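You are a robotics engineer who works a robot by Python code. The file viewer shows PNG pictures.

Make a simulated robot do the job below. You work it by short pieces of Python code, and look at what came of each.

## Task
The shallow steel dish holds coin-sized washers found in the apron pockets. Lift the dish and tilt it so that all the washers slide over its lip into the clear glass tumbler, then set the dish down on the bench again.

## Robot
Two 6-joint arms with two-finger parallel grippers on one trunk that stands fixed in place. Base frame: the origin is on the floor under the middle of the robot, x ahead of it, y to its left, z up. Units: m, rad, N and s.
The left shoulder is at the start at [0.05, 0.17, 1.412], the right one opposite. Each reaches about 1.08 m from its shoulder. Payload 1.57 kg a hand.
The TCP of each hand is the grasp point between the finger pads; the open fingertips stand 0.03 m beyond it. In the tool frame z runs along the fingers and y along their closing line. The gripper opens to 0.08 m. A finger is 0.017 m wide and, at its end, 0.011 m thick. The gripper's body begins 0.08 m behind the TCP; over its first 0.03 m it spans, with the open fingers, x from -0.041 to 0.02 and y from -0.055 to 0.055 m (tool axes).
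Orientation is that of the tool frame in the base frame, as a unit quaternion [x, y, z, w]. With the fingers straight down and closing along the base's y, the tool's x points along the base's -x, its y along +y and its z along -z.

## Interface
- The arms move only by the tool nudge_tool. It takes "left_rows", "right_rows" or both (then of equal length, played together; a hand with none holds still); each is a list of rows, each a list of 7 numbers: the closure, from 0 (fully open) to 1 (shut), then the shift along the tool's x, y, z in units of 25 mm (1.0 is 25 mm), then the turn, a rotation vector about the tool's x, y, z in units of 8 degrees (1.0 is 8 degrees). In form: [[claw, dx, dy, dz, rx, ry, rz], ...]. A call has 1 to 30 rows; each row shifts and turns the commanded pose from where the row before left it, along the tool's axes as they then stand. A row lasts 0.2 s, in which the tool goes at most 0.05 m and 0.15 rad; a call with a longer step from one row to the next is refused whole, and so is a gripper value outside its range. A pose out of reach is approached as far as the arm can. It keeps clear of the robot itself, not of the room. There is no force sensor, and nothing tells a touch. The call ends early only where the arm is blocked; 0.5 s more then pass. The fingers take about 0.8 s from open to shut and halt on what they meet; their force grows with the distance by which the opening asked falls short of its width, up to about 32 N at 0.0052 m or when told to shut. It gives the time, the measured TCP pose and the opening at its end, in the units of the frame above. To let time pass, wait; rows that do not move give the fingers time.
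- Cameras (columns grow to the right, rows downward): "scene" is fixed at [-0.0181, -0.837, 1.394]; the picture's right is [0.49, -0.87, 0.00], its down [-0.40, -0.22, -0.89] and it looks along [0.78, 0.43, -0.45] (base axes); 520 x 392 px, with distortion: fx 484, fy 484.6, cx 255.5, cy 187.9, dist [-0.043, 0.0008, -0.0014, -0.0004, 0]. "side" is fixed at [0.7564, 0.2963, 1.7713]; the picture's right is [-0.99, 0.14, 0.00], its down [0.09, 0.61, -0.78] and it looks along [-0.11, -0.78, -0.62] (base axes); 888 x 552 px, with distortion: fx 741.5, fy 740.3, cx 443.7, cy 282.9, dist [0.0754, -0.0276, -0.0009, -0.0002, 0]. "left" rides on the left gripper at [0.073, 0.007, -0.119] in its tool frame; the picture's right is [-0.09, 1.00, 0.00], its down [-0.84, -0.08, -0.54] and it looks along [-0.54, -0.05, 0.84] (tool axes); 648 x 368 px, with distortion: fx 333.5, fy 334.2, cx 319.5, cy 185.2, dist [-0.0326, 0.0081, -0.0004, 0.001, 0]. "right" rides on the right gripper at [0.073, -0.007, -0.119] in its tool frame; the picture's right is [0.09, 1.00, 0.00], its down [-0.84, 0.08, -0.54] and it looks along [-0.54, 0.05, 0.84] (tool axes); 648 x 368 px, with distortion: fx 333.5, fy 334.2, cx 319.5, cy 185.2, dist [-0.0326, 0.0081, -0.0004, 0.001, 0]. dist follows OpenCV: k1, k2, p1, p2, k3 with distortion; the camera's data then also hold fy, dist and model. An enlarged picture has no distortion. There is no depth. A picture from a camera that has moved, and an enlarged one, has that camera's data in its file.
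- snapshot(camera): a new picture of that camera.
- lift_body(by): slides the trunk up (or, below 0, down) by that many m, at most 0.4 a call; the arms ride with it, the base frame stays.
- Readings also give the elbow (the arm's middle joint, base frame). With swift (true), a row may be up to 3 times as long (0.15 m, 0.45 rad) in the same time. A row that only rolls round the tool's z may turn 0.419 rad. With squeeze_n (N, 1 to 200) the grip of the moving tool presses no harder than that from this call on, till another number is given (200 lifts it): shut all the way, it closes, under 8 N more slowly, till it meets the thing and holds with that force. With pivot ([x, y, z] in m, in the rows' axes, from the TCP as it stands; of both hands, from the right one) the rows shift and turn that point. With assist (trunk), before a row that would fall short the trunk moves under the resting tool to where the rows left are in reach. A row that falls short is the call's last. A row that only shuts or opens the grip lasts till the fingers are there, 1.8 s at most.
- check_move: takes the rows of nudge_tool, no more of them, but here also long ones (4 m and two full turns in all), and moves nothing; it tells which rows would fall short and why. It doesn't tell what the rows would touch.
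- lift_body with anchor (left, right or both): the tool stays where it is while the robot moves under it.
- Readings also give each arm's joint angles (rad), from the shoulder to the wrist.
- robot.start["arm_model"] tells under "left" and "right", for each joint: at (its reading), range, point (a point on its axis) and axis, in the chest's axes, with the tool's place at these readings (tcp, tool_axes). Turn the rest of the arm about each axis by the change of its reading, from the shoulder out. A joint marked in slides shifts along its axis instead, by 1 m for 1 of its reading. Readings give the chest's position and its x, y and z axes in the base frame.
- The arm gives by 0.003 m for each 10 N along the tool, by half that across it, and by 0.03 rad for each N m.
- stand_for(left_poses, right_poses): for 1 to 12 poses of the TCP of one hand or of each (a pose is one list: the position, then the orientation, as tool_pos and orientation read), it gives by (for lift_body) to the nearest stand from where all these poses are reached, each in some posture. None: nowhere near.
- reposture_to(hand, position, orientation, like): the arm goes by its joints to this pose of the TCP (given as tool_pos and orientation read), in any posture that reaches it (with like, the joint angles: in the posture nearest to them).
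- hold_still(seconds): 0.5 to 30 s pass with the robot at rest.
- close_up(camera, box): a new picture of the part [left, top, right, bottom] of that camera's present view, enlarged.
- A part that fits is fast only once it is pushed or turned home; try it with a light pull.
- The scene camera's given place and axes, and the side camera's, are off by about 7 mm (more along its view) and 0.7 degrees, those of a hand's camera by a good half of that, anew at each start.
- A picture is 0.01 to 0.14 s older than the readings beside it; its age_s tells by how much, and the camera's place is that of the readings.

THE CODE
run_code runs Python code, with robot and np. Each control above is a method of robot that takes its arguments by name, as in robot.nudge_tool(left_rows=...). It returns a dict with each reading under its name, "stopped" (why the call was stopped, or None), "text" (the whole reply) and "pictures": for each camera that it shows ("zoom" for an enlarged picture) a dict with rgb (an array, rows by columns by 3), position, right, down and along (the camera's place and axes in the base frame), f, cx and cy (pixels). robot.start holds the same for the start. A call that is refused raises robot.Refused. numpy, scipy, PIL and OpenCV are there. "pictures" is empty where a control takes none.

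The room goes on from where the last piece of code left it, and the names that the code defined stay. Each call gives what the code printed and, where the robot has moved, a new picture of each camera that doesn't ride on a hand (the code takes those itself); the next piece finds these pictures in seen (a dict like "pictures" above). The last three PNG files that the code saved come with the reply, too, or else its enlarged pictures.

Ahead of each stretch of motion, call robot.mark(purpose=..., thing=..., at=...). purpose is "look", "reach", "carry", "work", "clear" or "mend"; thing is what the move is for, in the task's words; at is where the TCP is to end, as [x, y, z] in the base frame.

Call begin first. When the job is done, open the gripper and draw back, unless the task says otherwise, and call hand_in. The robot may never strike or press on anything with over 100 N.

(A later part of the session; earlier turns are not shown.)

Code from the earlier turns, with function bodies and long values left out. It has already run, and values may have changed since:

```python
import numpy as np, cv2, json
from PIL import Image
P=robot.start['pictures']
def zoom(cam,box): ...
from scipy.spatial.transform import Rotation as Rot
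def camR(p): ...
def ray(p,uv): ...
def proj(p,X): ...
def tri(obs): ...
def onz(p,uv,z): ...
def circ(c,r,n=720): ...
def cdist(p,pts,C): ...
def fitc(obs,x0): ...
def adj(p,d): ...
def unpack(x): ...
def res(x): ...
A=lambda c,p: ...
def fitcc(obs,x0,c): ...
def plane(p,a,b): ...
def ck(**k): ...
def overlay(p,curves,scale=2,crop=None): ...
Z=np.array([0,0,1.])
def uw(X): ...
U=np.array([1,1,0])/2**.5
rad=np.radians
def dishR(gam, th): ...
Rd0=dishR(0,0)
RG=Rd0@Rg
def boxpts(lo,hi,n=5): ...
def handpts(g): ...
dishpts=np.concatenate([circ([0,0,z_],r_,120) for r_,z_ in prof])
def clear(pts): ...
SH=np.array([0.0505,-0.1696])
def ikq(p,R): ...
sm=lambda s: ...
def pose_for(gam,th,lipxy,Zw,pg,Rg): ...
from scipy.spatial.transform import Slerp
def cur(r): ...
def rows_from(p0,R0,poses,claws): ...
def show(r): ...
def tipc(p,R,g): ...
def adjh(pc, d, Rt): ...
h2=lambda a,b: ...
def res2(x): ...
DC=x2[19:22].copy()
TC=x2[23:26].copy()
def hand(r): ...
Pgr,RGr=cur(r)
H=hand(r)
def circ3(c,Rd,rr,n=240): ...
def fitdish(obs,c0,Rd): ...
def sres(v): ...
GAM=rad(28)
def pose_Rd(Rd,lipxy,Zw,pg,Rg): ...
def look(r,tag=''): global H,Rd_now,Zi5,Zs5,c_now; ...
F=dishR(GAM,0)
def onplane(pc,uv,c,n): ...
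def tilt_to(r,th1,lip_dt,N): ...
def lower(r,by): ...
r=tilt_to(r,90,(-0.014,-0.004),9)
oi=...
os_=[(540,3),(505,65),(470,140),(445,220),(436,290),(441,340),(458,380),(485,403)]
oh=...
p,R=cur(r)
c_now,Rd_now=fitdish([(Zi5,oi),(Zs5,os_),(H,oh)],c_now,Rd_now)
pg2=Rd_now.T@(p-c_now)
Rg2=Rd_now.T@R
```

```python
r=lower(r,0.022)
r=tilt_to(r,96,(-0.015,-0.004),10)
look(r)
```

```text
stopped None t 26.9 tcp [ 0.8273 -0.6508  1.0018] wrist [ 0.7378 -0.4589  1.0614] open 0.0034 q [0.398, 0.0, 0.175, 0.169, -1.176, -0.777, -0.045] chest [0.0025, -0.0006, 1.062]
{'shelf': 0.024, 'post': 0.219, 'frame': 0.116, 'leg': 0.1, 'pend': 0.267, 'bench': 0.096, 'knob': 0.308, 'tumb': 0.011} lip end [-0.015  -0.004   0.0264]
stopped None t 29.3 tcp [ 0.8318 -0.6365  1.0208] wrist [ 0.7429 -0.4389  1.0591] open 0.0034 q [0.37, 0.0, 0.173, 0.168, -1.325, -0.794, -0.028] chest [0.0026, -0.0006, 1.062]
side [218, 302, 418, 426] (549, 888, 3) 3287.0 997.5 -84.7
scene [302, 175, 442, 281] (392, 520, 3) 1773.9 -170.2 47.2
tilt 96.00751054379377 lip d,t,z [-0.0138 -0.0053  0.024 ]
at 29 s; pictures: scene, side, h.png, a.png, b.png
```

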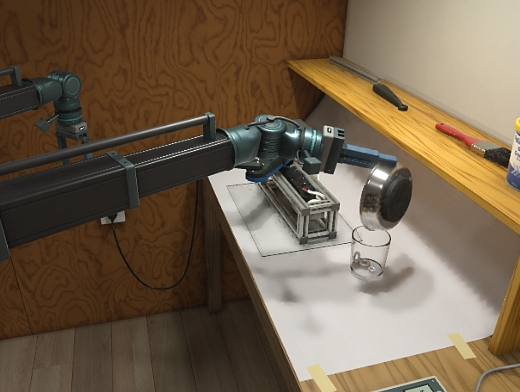

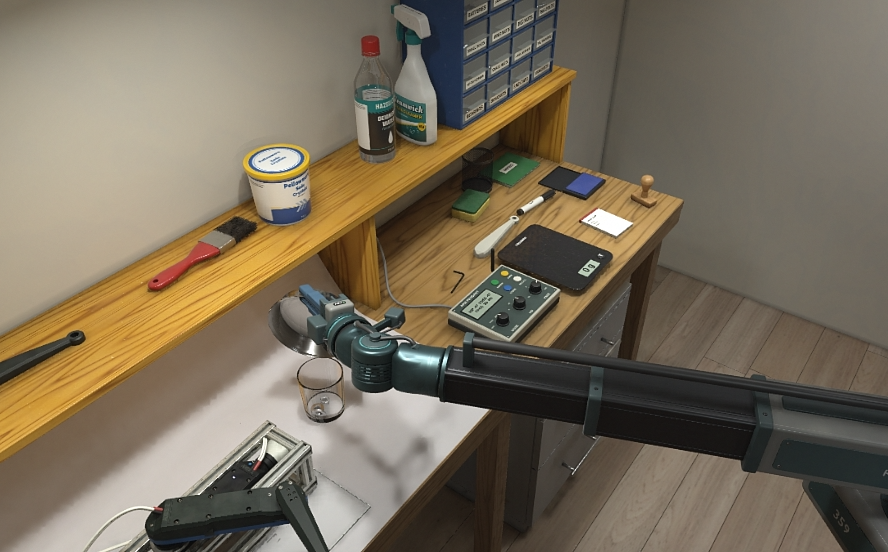

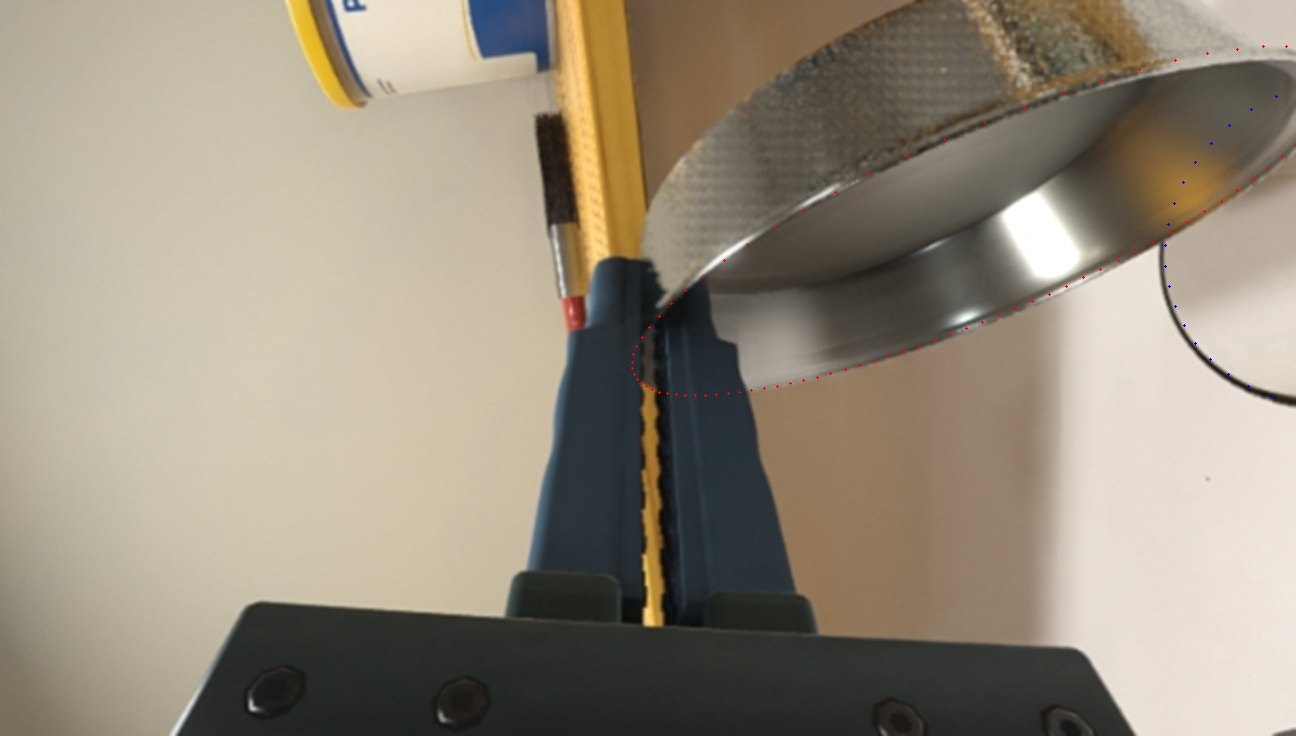

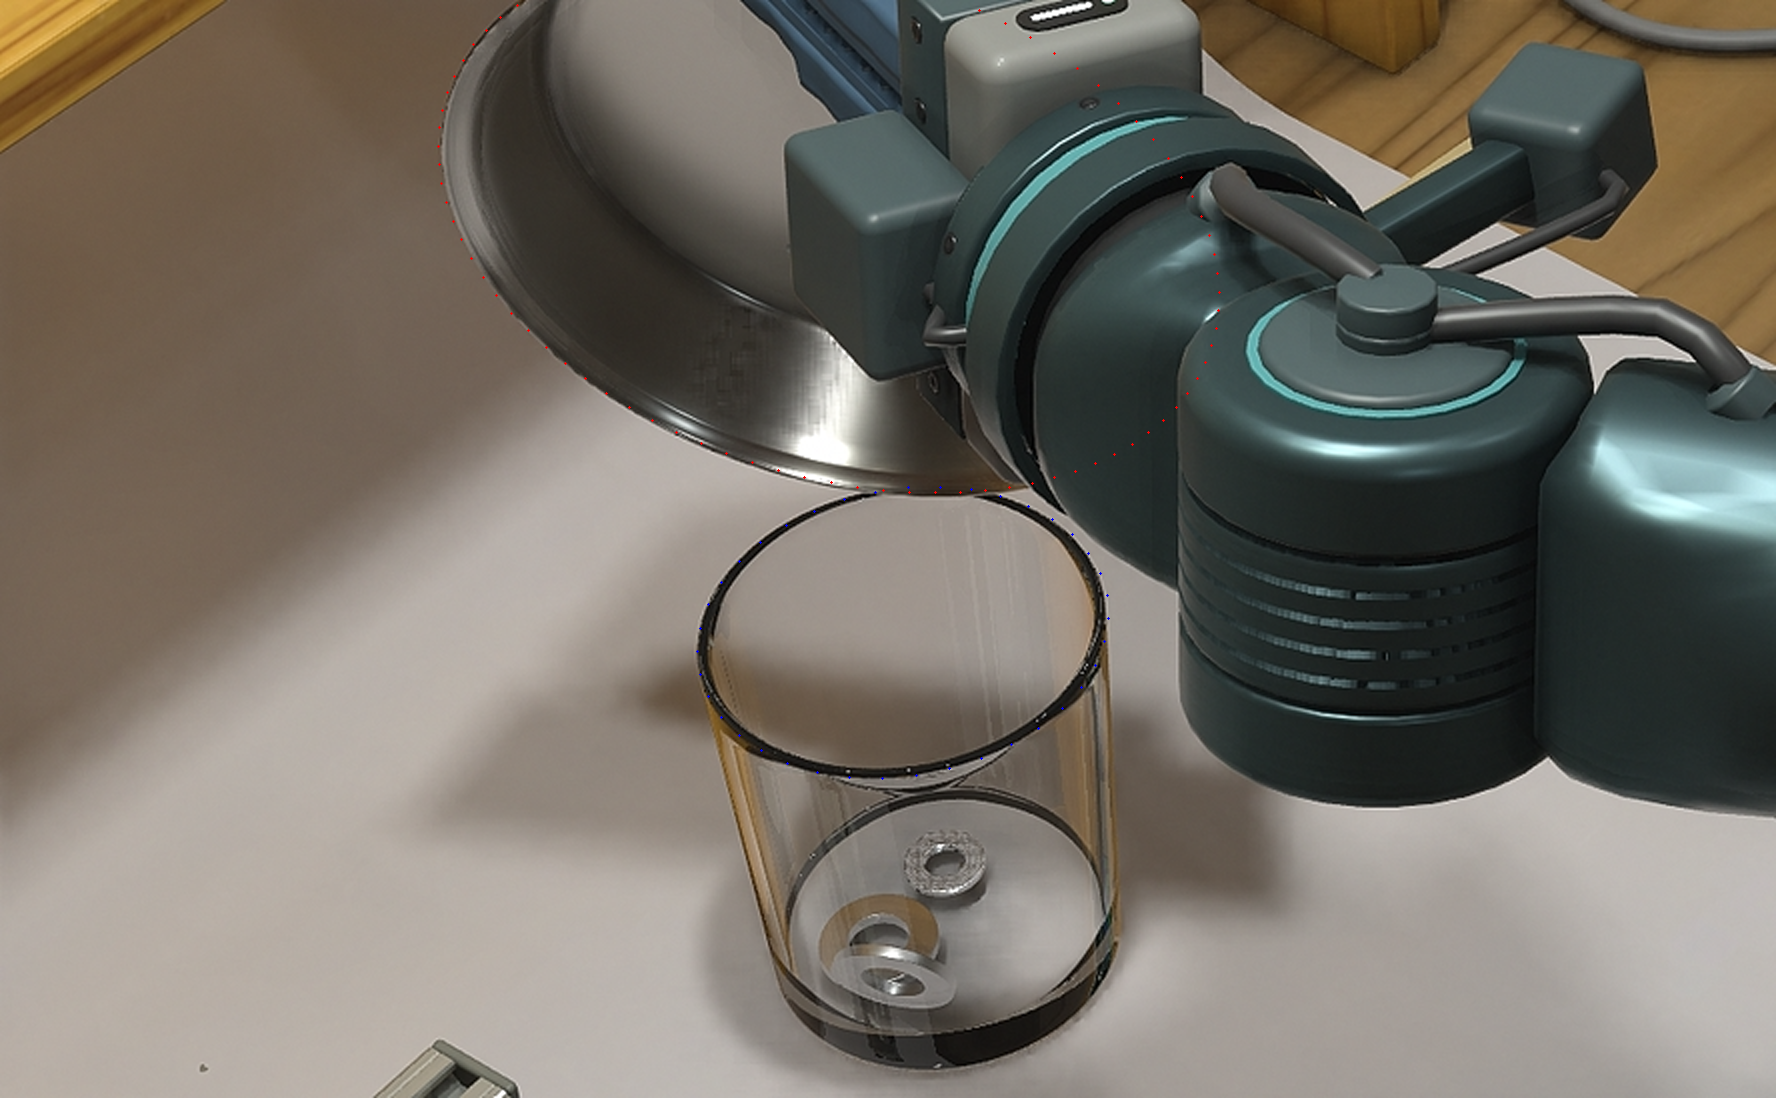

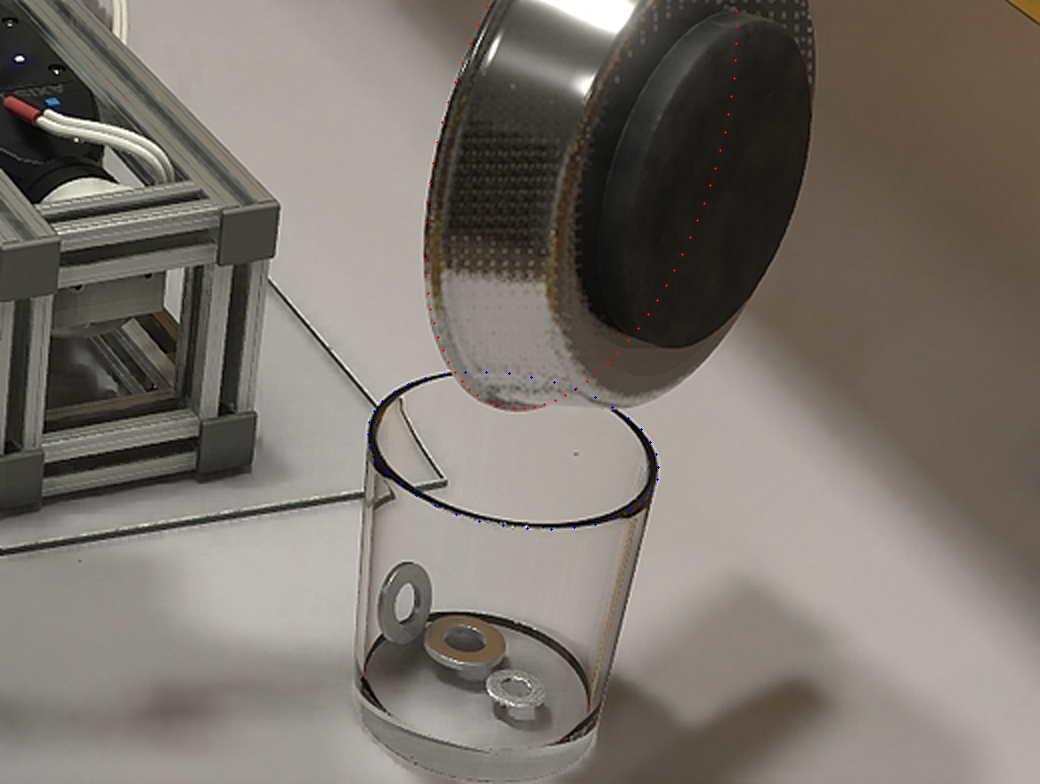

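```python
p0,R0=cur(r); Zw=(p0-0.22*R0[:,2])[2]
Rda=R0@Rg2.T; ca=p0-Rda@pg2; la=(ca+0.0746*Rda[:,0])[:2]
Rdb=RG@Rg2.T; cb=Pgr-Rdb@pg2; lb=(cb+0.0746*Rdb[:,0])[:2]
Ea=Rot.from_matrix(dishR(GAM,rad(96)).T@Rda).as_rotvec(); Eb=Rot.from_matrix(Rd0.T@Rdb).as_rotvec()
N=24;poses=[];mins={}
for i in range(1,N+1):
    k=sm(i/N); kk=sm(i/N/0.42)
    Rd=dishR(GAM*(1-k),rad(96)*(1-k))@Rot.from_rotvec(Ea*(1-k)+Eb*k).as_matrix()
    l=la+(lb-la)*kk-0.012*U[:2]*np.sin(np.pi*k)
    p_,R_,c_,_=pose_Rd(Rd,l,Zw,pg2,Rg2); poses.append((p_,R_))
    cl=clear(np.r_[p_+handpts(.002)@R_.T,c_+dishpts@Rd.T])
    for a,b in cl.items(): mins[a]=min(mins.get(a,9),b)
print(mins,poses[-1][0],Pgr)
rows=rows_from(p0,R0,poses,[1]*N)
c=robot.check_move(right_rows=rows); print(c['text'], np.abs(np.array(rows)[:,1:]).max(0))
if 'every row' in c['text'] and min(mins.values())>0.017:
    robot.mark(purpose='carry',thing='steel dish',at=Pgr.tolist())
    r=robot.nudge_tool(right_rows=rows); show(r)
    p,R=cur(r); Cd=DC+[0,0,p[2]-Pgr[2]]
    H=hand(r); Image.fromarray(overlay(H,[(circ(Cd,0.0748,120),(255,0,0))],2)).save('h.png')
    uv=proj(A('i',P['side']),Cd)[0]
    Zi4=zoom('side',[int(uv[0]-74),int(uv[1]-46),int(uv[0]+74),int(uv[1]+46)]); Image.fromarray(overlay(A('i',Zi4),[(circ(Cd,0.0748,120),(255,0,0))],2)).save('a.png')
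```

```text
{'shelf': 0.026, 'post': 0.087, 'frame': 0.124, 'leg': 0.101, 'pend': 0.083, 'bench': 0.026, 'knob': 0.091, 'tumb': 0.003} [ 0.6261 -0.7734  0.9007] [ 0.6261 -0.7734  0.8048]
every row is in reach [1.0174 0.2292 0.4648 0.4574 0.1536 0.6404]
at 29 s; pictures: scene, side
```

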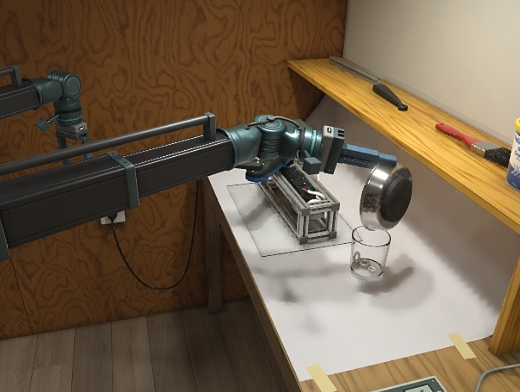

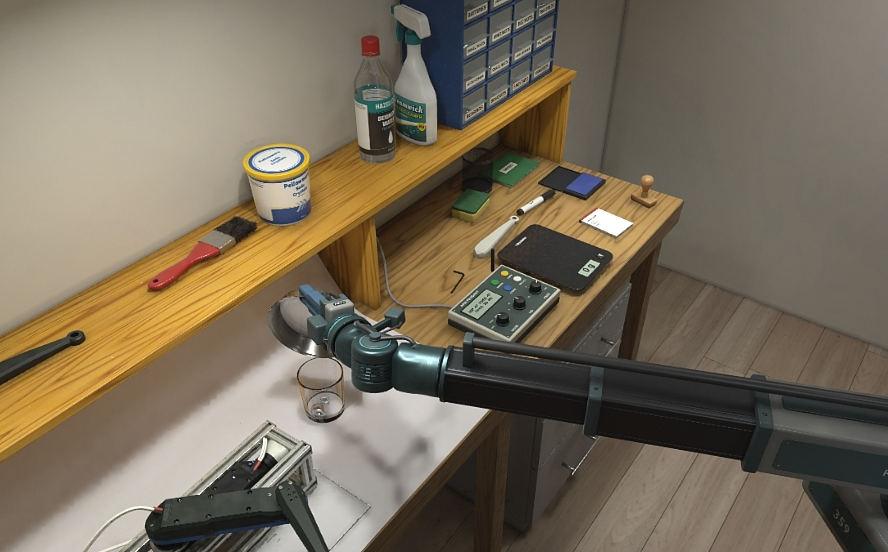

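```python
N=27;poses=[];mins={};tl=[]
for i in range(1,N+1):
    k=sm((i/N-0.15)/0.85); kk=sm(i/N/0.38)
    Rd=dishR(GAM*(1-k),rad(96)*(1-k))@Rot.from_rotvec(Ea*(1-k)+Eb*k).as_matrix()
    l=la+(lb-la)*kk-0.012*U[:2]*np.sin(np.pi*k)
    p_,R_,c_,_=pose_Rd(Rd,l,Zw,pg2,Rg2); poses.append((p_,R_))
    cl=clear(np.r_[p_+handpts(.002)@R_.T,c_+dishpts@Rd.T]); tl.append(cl['tumb'])
    for a,b in cl.items(): mins[a]=min(mins.get(a,9),b)
print(mins,tl)
rows=rows_from(p0,R0,poses,[1]*N)
c=robot.check_move(right_rows=rows); print(c['text'], np.abs(np.array(rows)[:,1:]).max(0))
if 'every row' in c['text'] and min(mins.values())>0.017:
    robot.mark(purpose='carry',thing='steel dish',at=Pgr.tolist())
    r=robot.nudge_tool(right_rows=rows); show(r)
    p,R=cur(r); Cd=DC+[0,0,p[2]-Pgr[2]]
    H=hand(r); Image.fromarray(overlay(H,[(circ(Cd,0.0748,120),(255,0,0))],2)).save('h.png')
    uv=proj(A('i',P['side']),Cd)[0]
    Zi4=zoom('side',[int(uv[0]-74),int(uv[1]-46),int(uv[0]+74),int(uv[1]+46)]); Image.fromarray(overlay(A('i',Zi4),[(circ(Cd,0.0748,120),(255,0,0))],2)).save('a.png')
```

```text
{'shelf': 0.026, 'post': 0.087, 'frame': 0.123, 'leg': 0.1, 'pend': 0.083, 'bench': 0.026, 'knob': 0.091, 'tumb': 0.024} [0.029, 0.028, 0.025, 0.024, 0.024, 0.025, 0.028, 0.033, 0.038, 0.044, 0.049, 0.053, 0.058, 0.061, 0.064, 0.066, 0.066, 0.067, 0.067, 0.066, 0.065, 0.065, 0.067, 0.07, 0.072, 0.073, 0.073]
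every row is in reach [0.7663 0.2368 0.54   0.4782 0.1607 0.6697]
stopped None t 35.2 tcp [ 0.6259 -0.7733  0.9022] wrist [ 0.4853 -0.7136  1.0605] open 0.0034 q [0.899, 0.0, 0.15, 0.145, 0.433, -0.913, -0.134] chest [0.0022, -0.001, 1.062]
side [326, 265, 474, 357] (549, 888, 3) 4422.4 704.0 107.0
at 35 s; pictures: scene, side, h.png, a.png
```

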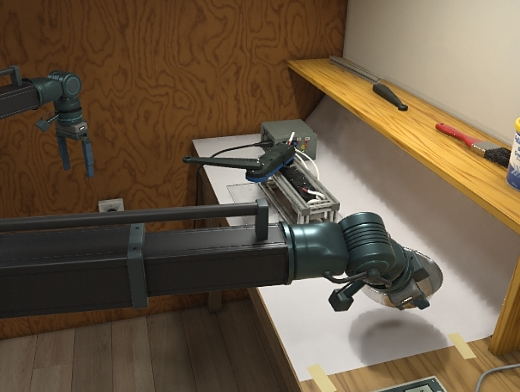

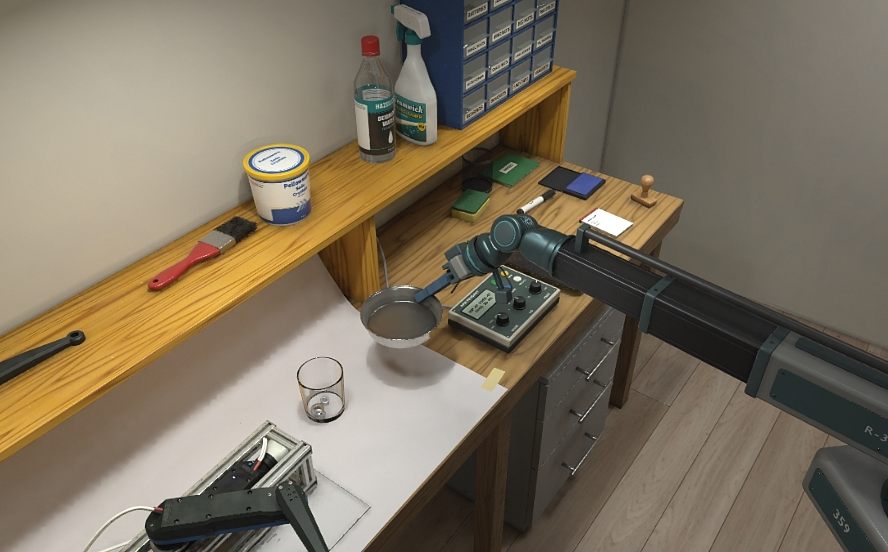

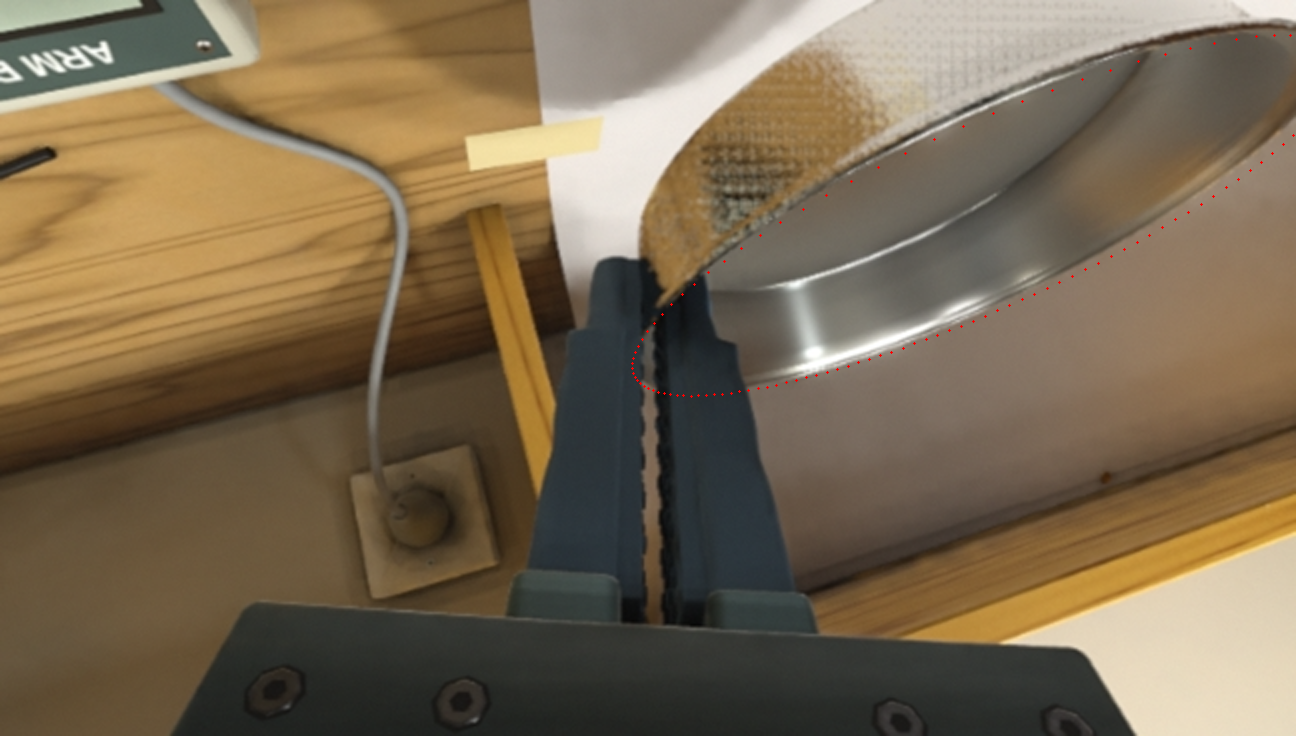

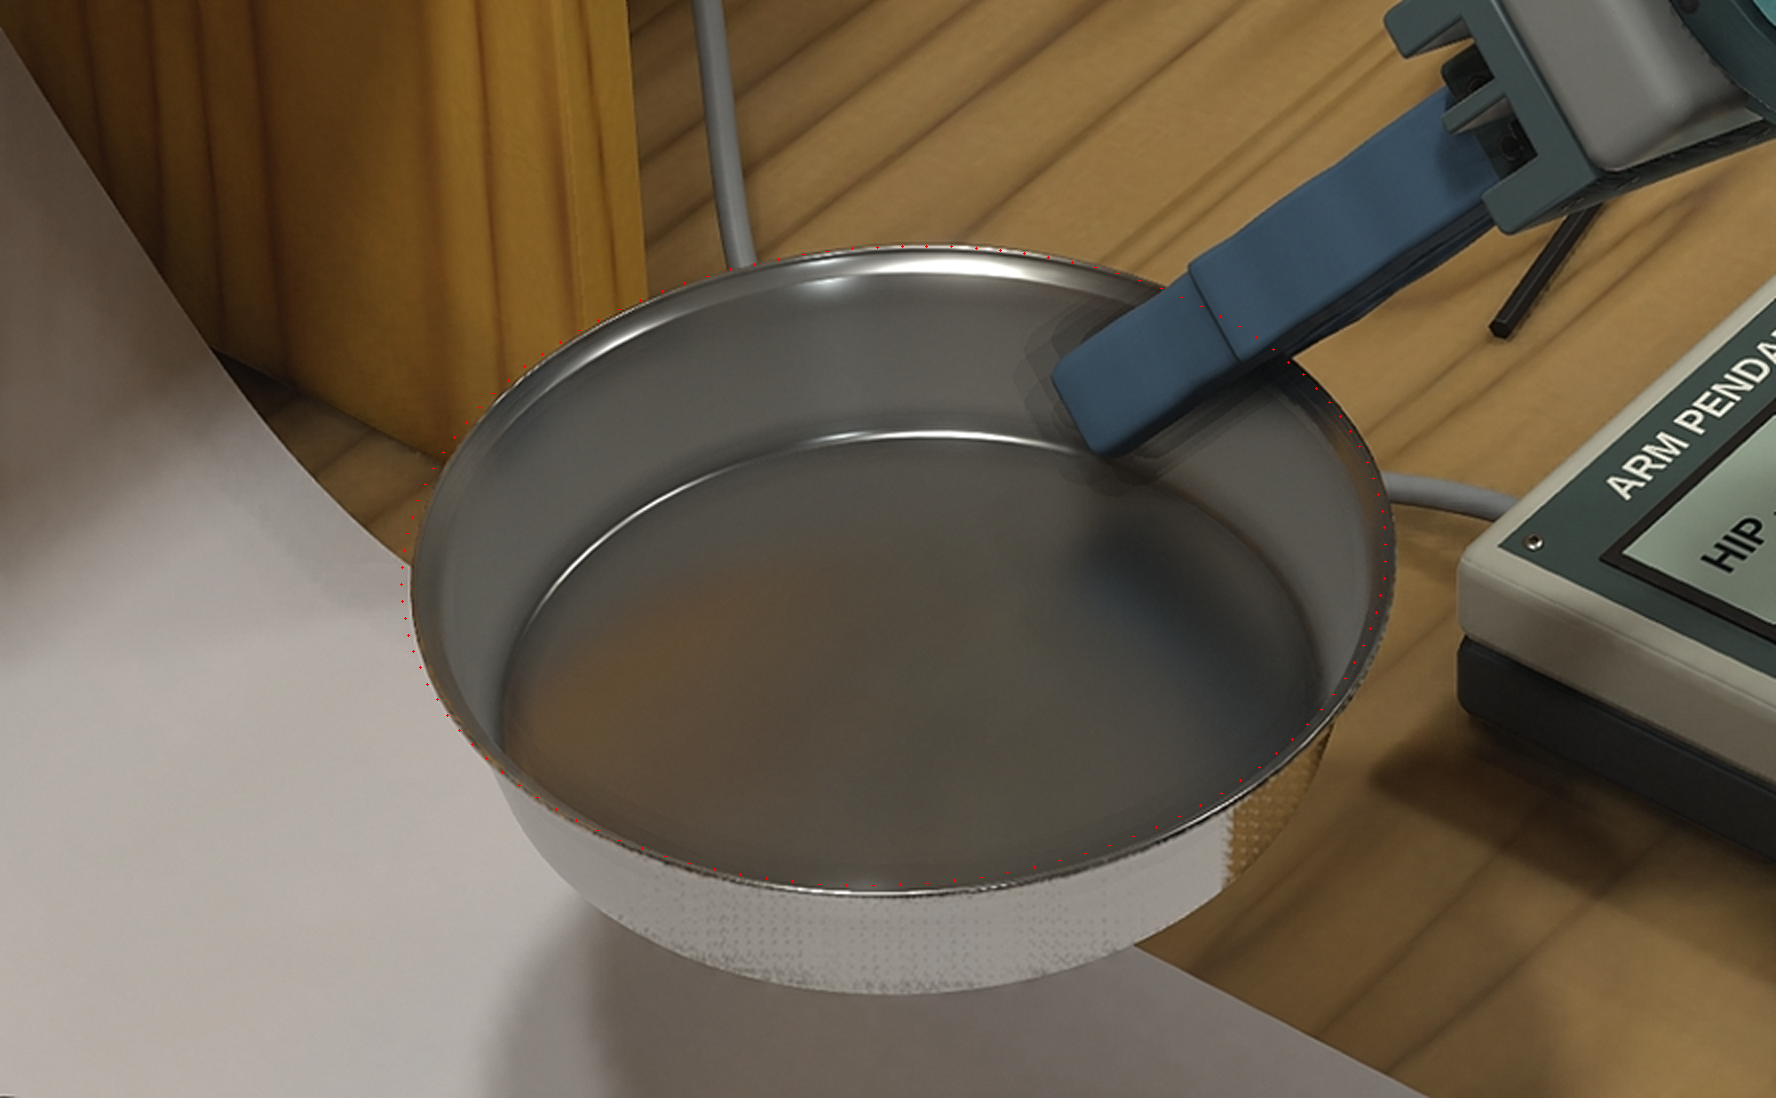

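```python
r=robot.lift_body(by=-0.098); show(r)
H=hand(r); Image.fromarray(overlay(H,[(circ(DC,0.0748,120),(255,0,0))],2)).save('h.png')
Zi3=zoom('side',[340,300,488,392]); Image.fromarray(overlay(A('i',Zi3),[(circ(DC,0.0748,120),(255,0,0))],2)).save('a.png')
```

```text
stopped None t 36.9 tcp [ 0.6258 -0.7756  0.805 ] wrist [ 0.4842 -0.7155  0.9623] open 0.0034 q [0.899, 0.0, 0.15, 0.145, 0.436, -0.911, -0.134] chest [0.0007, -0.0009, 0.9633]
side [340, 300, 488, 392] (549, 888, 3) 4426.3 620.7 -102.4
at 37 s; pictures: scene, side, h.png, a.png
```

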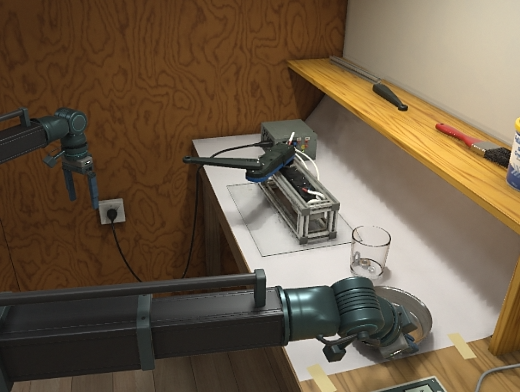

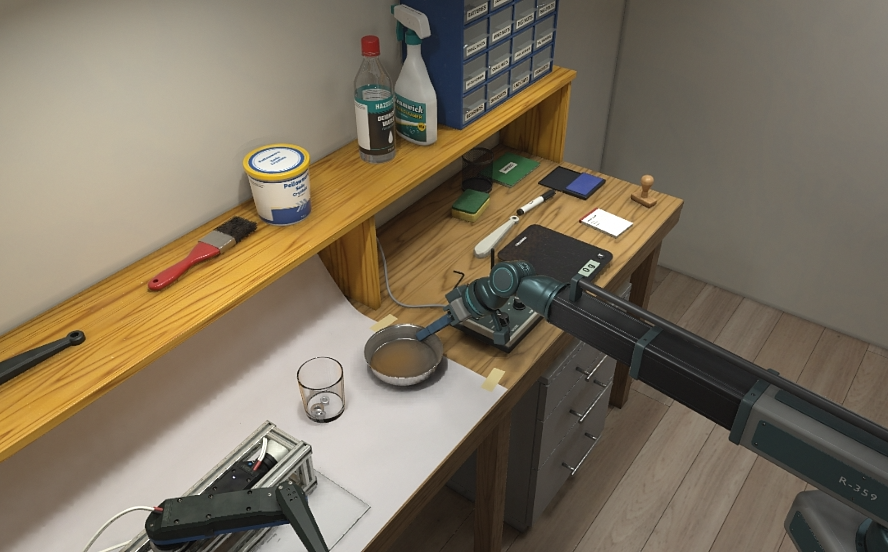

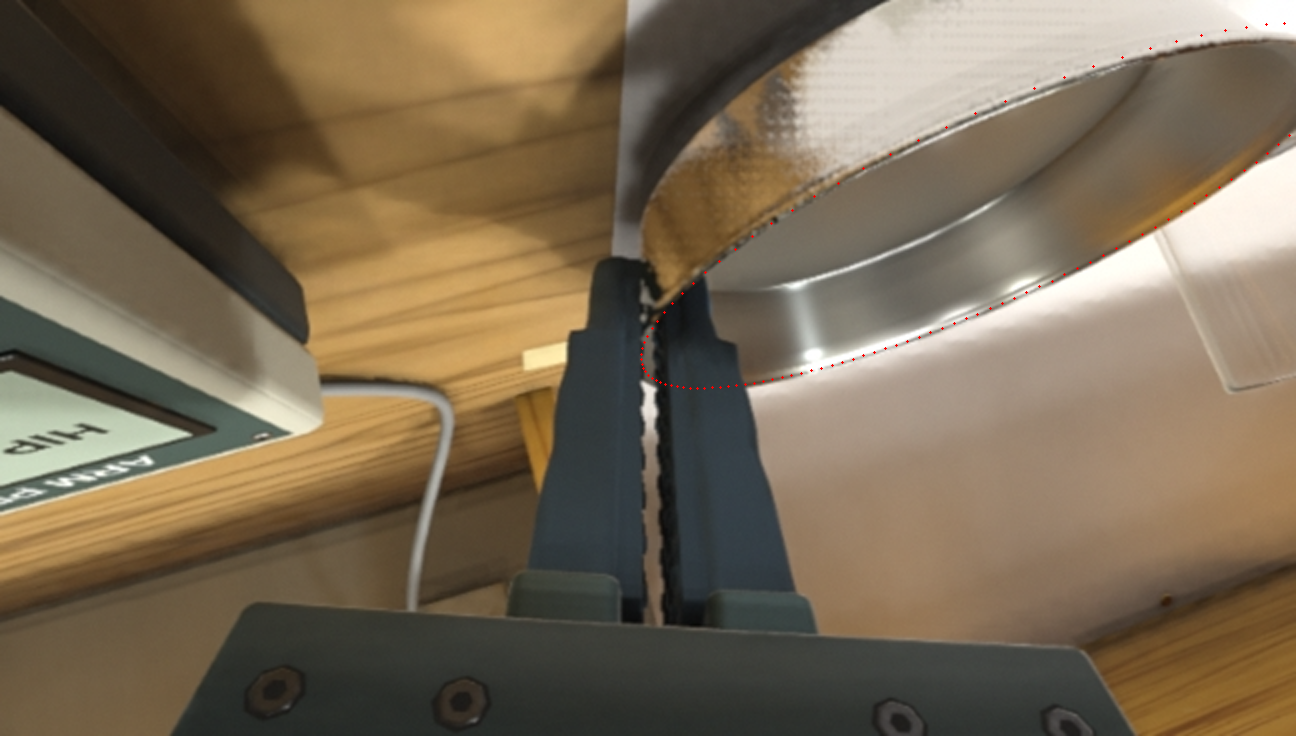

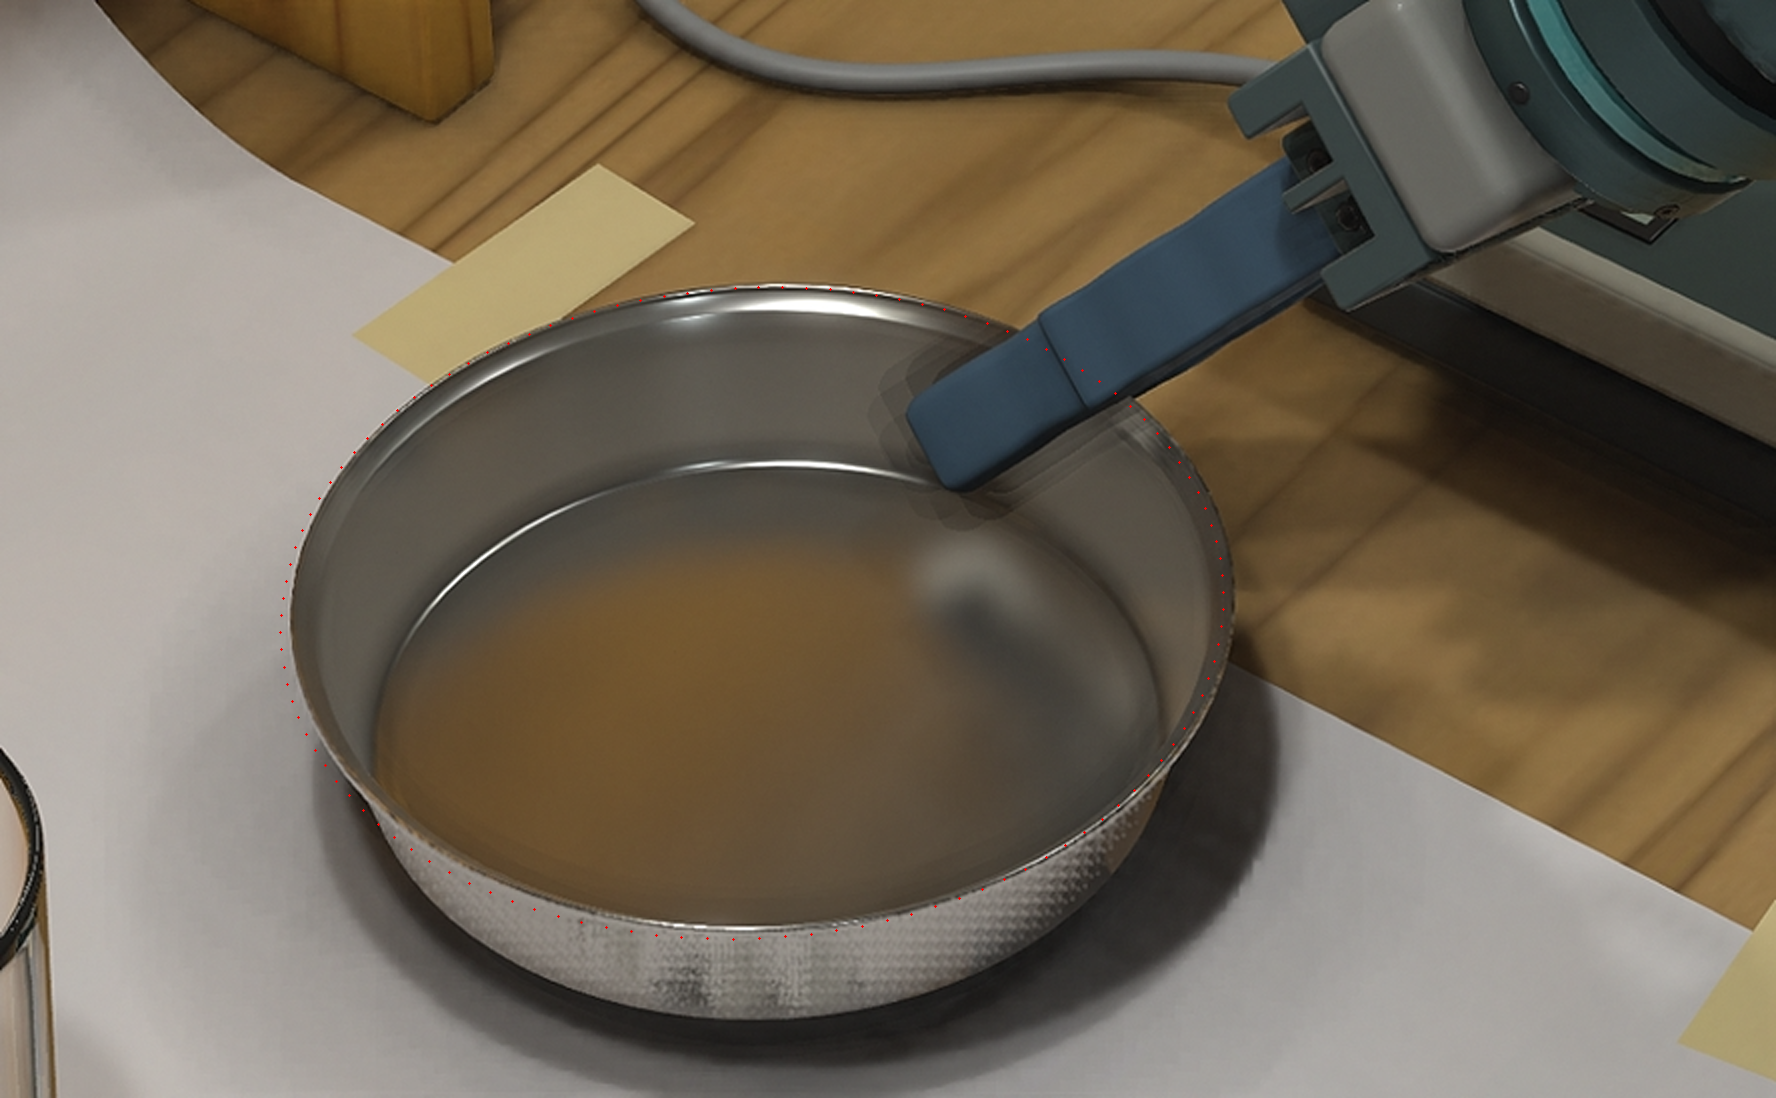

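```python
p,R=cur(r); back=np.r_[SH-p[:2],0]; back*=0.16/np.linalg.norm(back)
robot.mark(purpose='clear',thing='steel dish',at=(p+back+Z*0.12).tolist())
r=robot.nudge_tool(right_rows=[[0.55,0,0,0,0,0,0]]); show(r)
assert r['right_gripper_width']>0.03
r=robot.lift_body(by=0.12); show(r)
p0,R0=cur(r); N=7
poses=[(p0+back*sm(i/N),R0) for i in range(1,N+1)]; claws=[0.55*(1-sm(i/4)) for i in range(1,N+1)]
print([min(clear(p_+handpts(.04*(1-c_))@R_.T).values()) for (p_,R_),c_ in zip(poses,claws)])
r=robot.nudge_tool(right_rows=rows_from(p0,R0,poses,claws)); show(r)
Zf=zoom('side',[280,310,460,430]); Image.fromarray(overlay(A('i',Zf),[(circ(DC,0.0748,90),(255,0,0)),(circ(TC,0.04,40),(0,0,255))],2)).save('a.png')
Zg=zoom('scene',[326,218,414,284]); Image.fromarray(overlay(A('s',Zg),[(circ(TC,0.04,40),(0,0,255))],2)).save('b.png')
```

```text
stopped None t 38.0 tcp [ 0.6256 -0.7723  0.8038] wrist [ 0.4844 -0.7122  0.9614] open 0.0363 q [0.899, 0.0, 0.15, 0.145, 0.435, -0.913, -0.133] chest [0.0008, -0.0009, 0.9633]
stopped None t 39.9 tcp [ 0.6244 -0.7735  0.9237] wrist [ 0.4836 -0.7141  1.082 ] open 0.0363 q [0.899, 0.0, 0.15, 0.145, 0.433, -0.915, -0.131] chest [0.0013, -0.0024, 1.0841]
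[0.095, 0.089, 0.084, 0.082, 0.082, 0.082, 0.083]
stopped None t 42.4 tcp [ 0.5141 -0.657   0.9244] wrist [ 0.3734 -0.5974  1.0826] open 0.0798 q [0.925, 0.0, 0.07, 0.065, 0.452, -0.923, -0.162] chest [0.001, -0.0022, 1.0841]
side [280, 310, 460, 430] (549, 888, 3) 3398.8 780.3 -124.3
scene [326, 218, 414, 284] (392, 520, 3) 2824.9 -412.0 -174.7
at 42 s; pictures: scene, side, a.png, b.png
```

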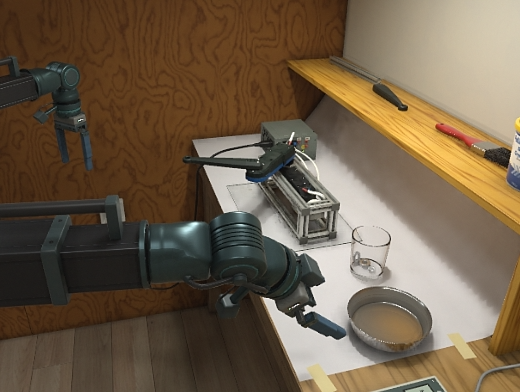

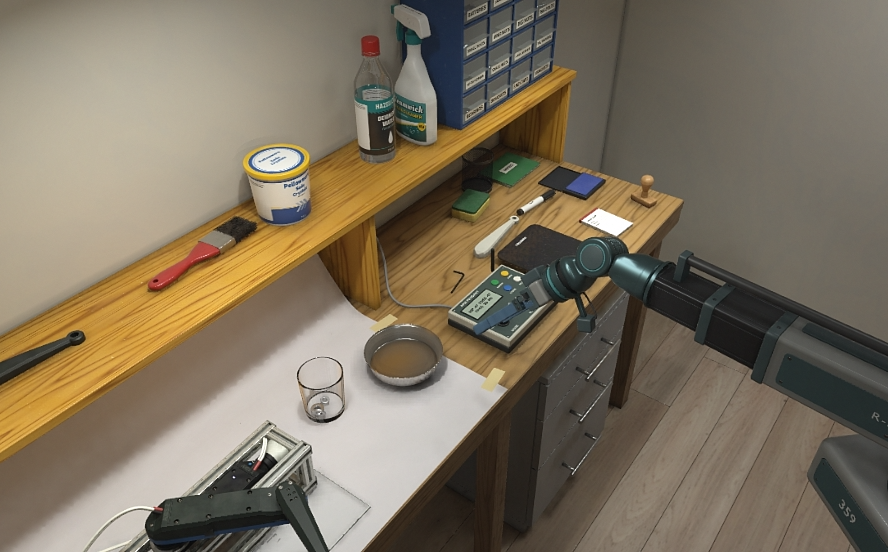

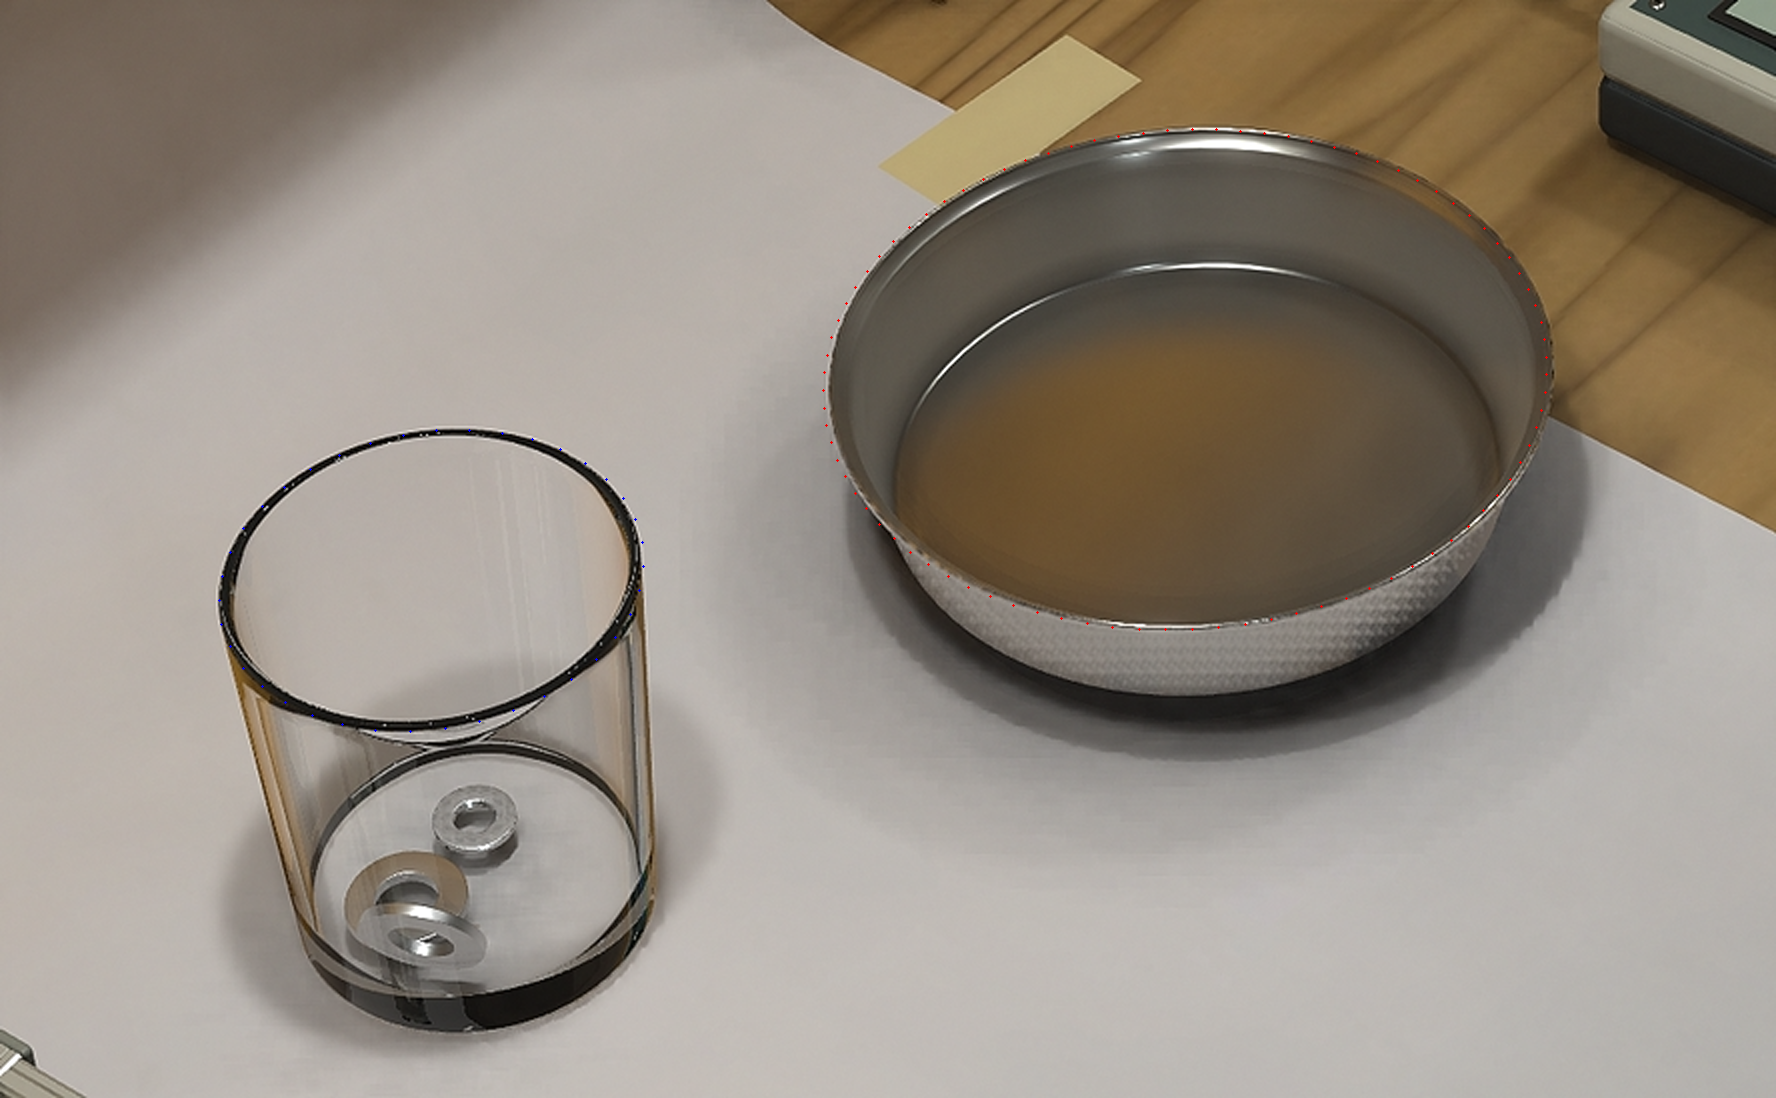

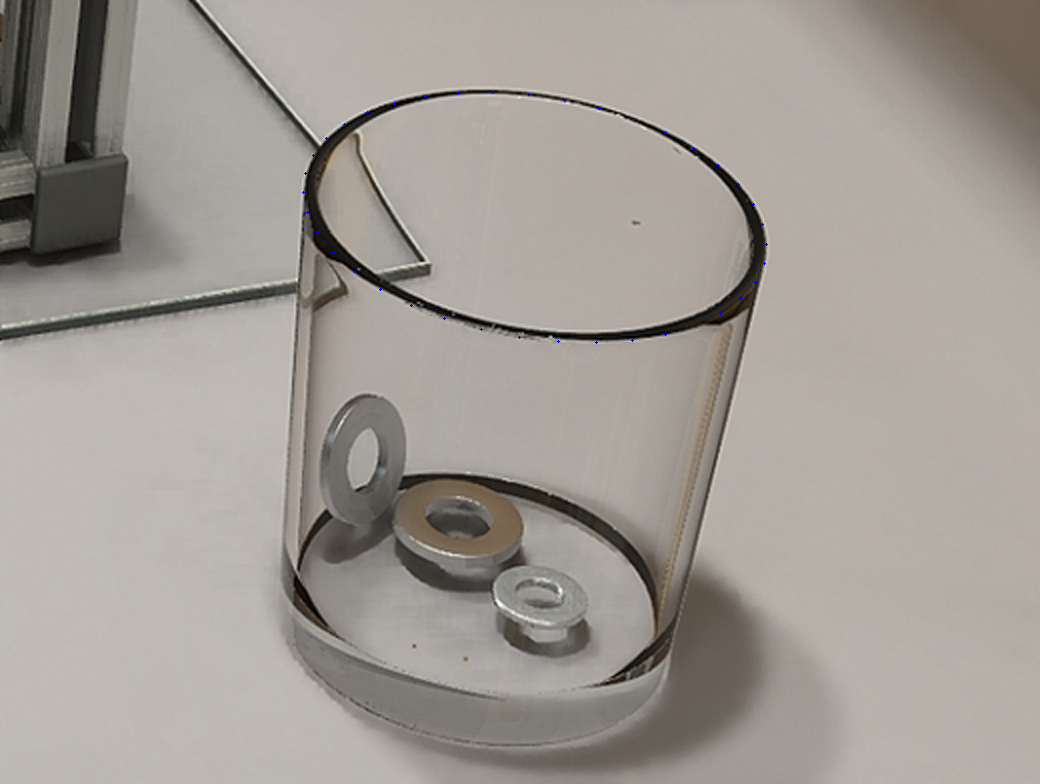

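Request:
hand_in()

```text
Handed in.
```

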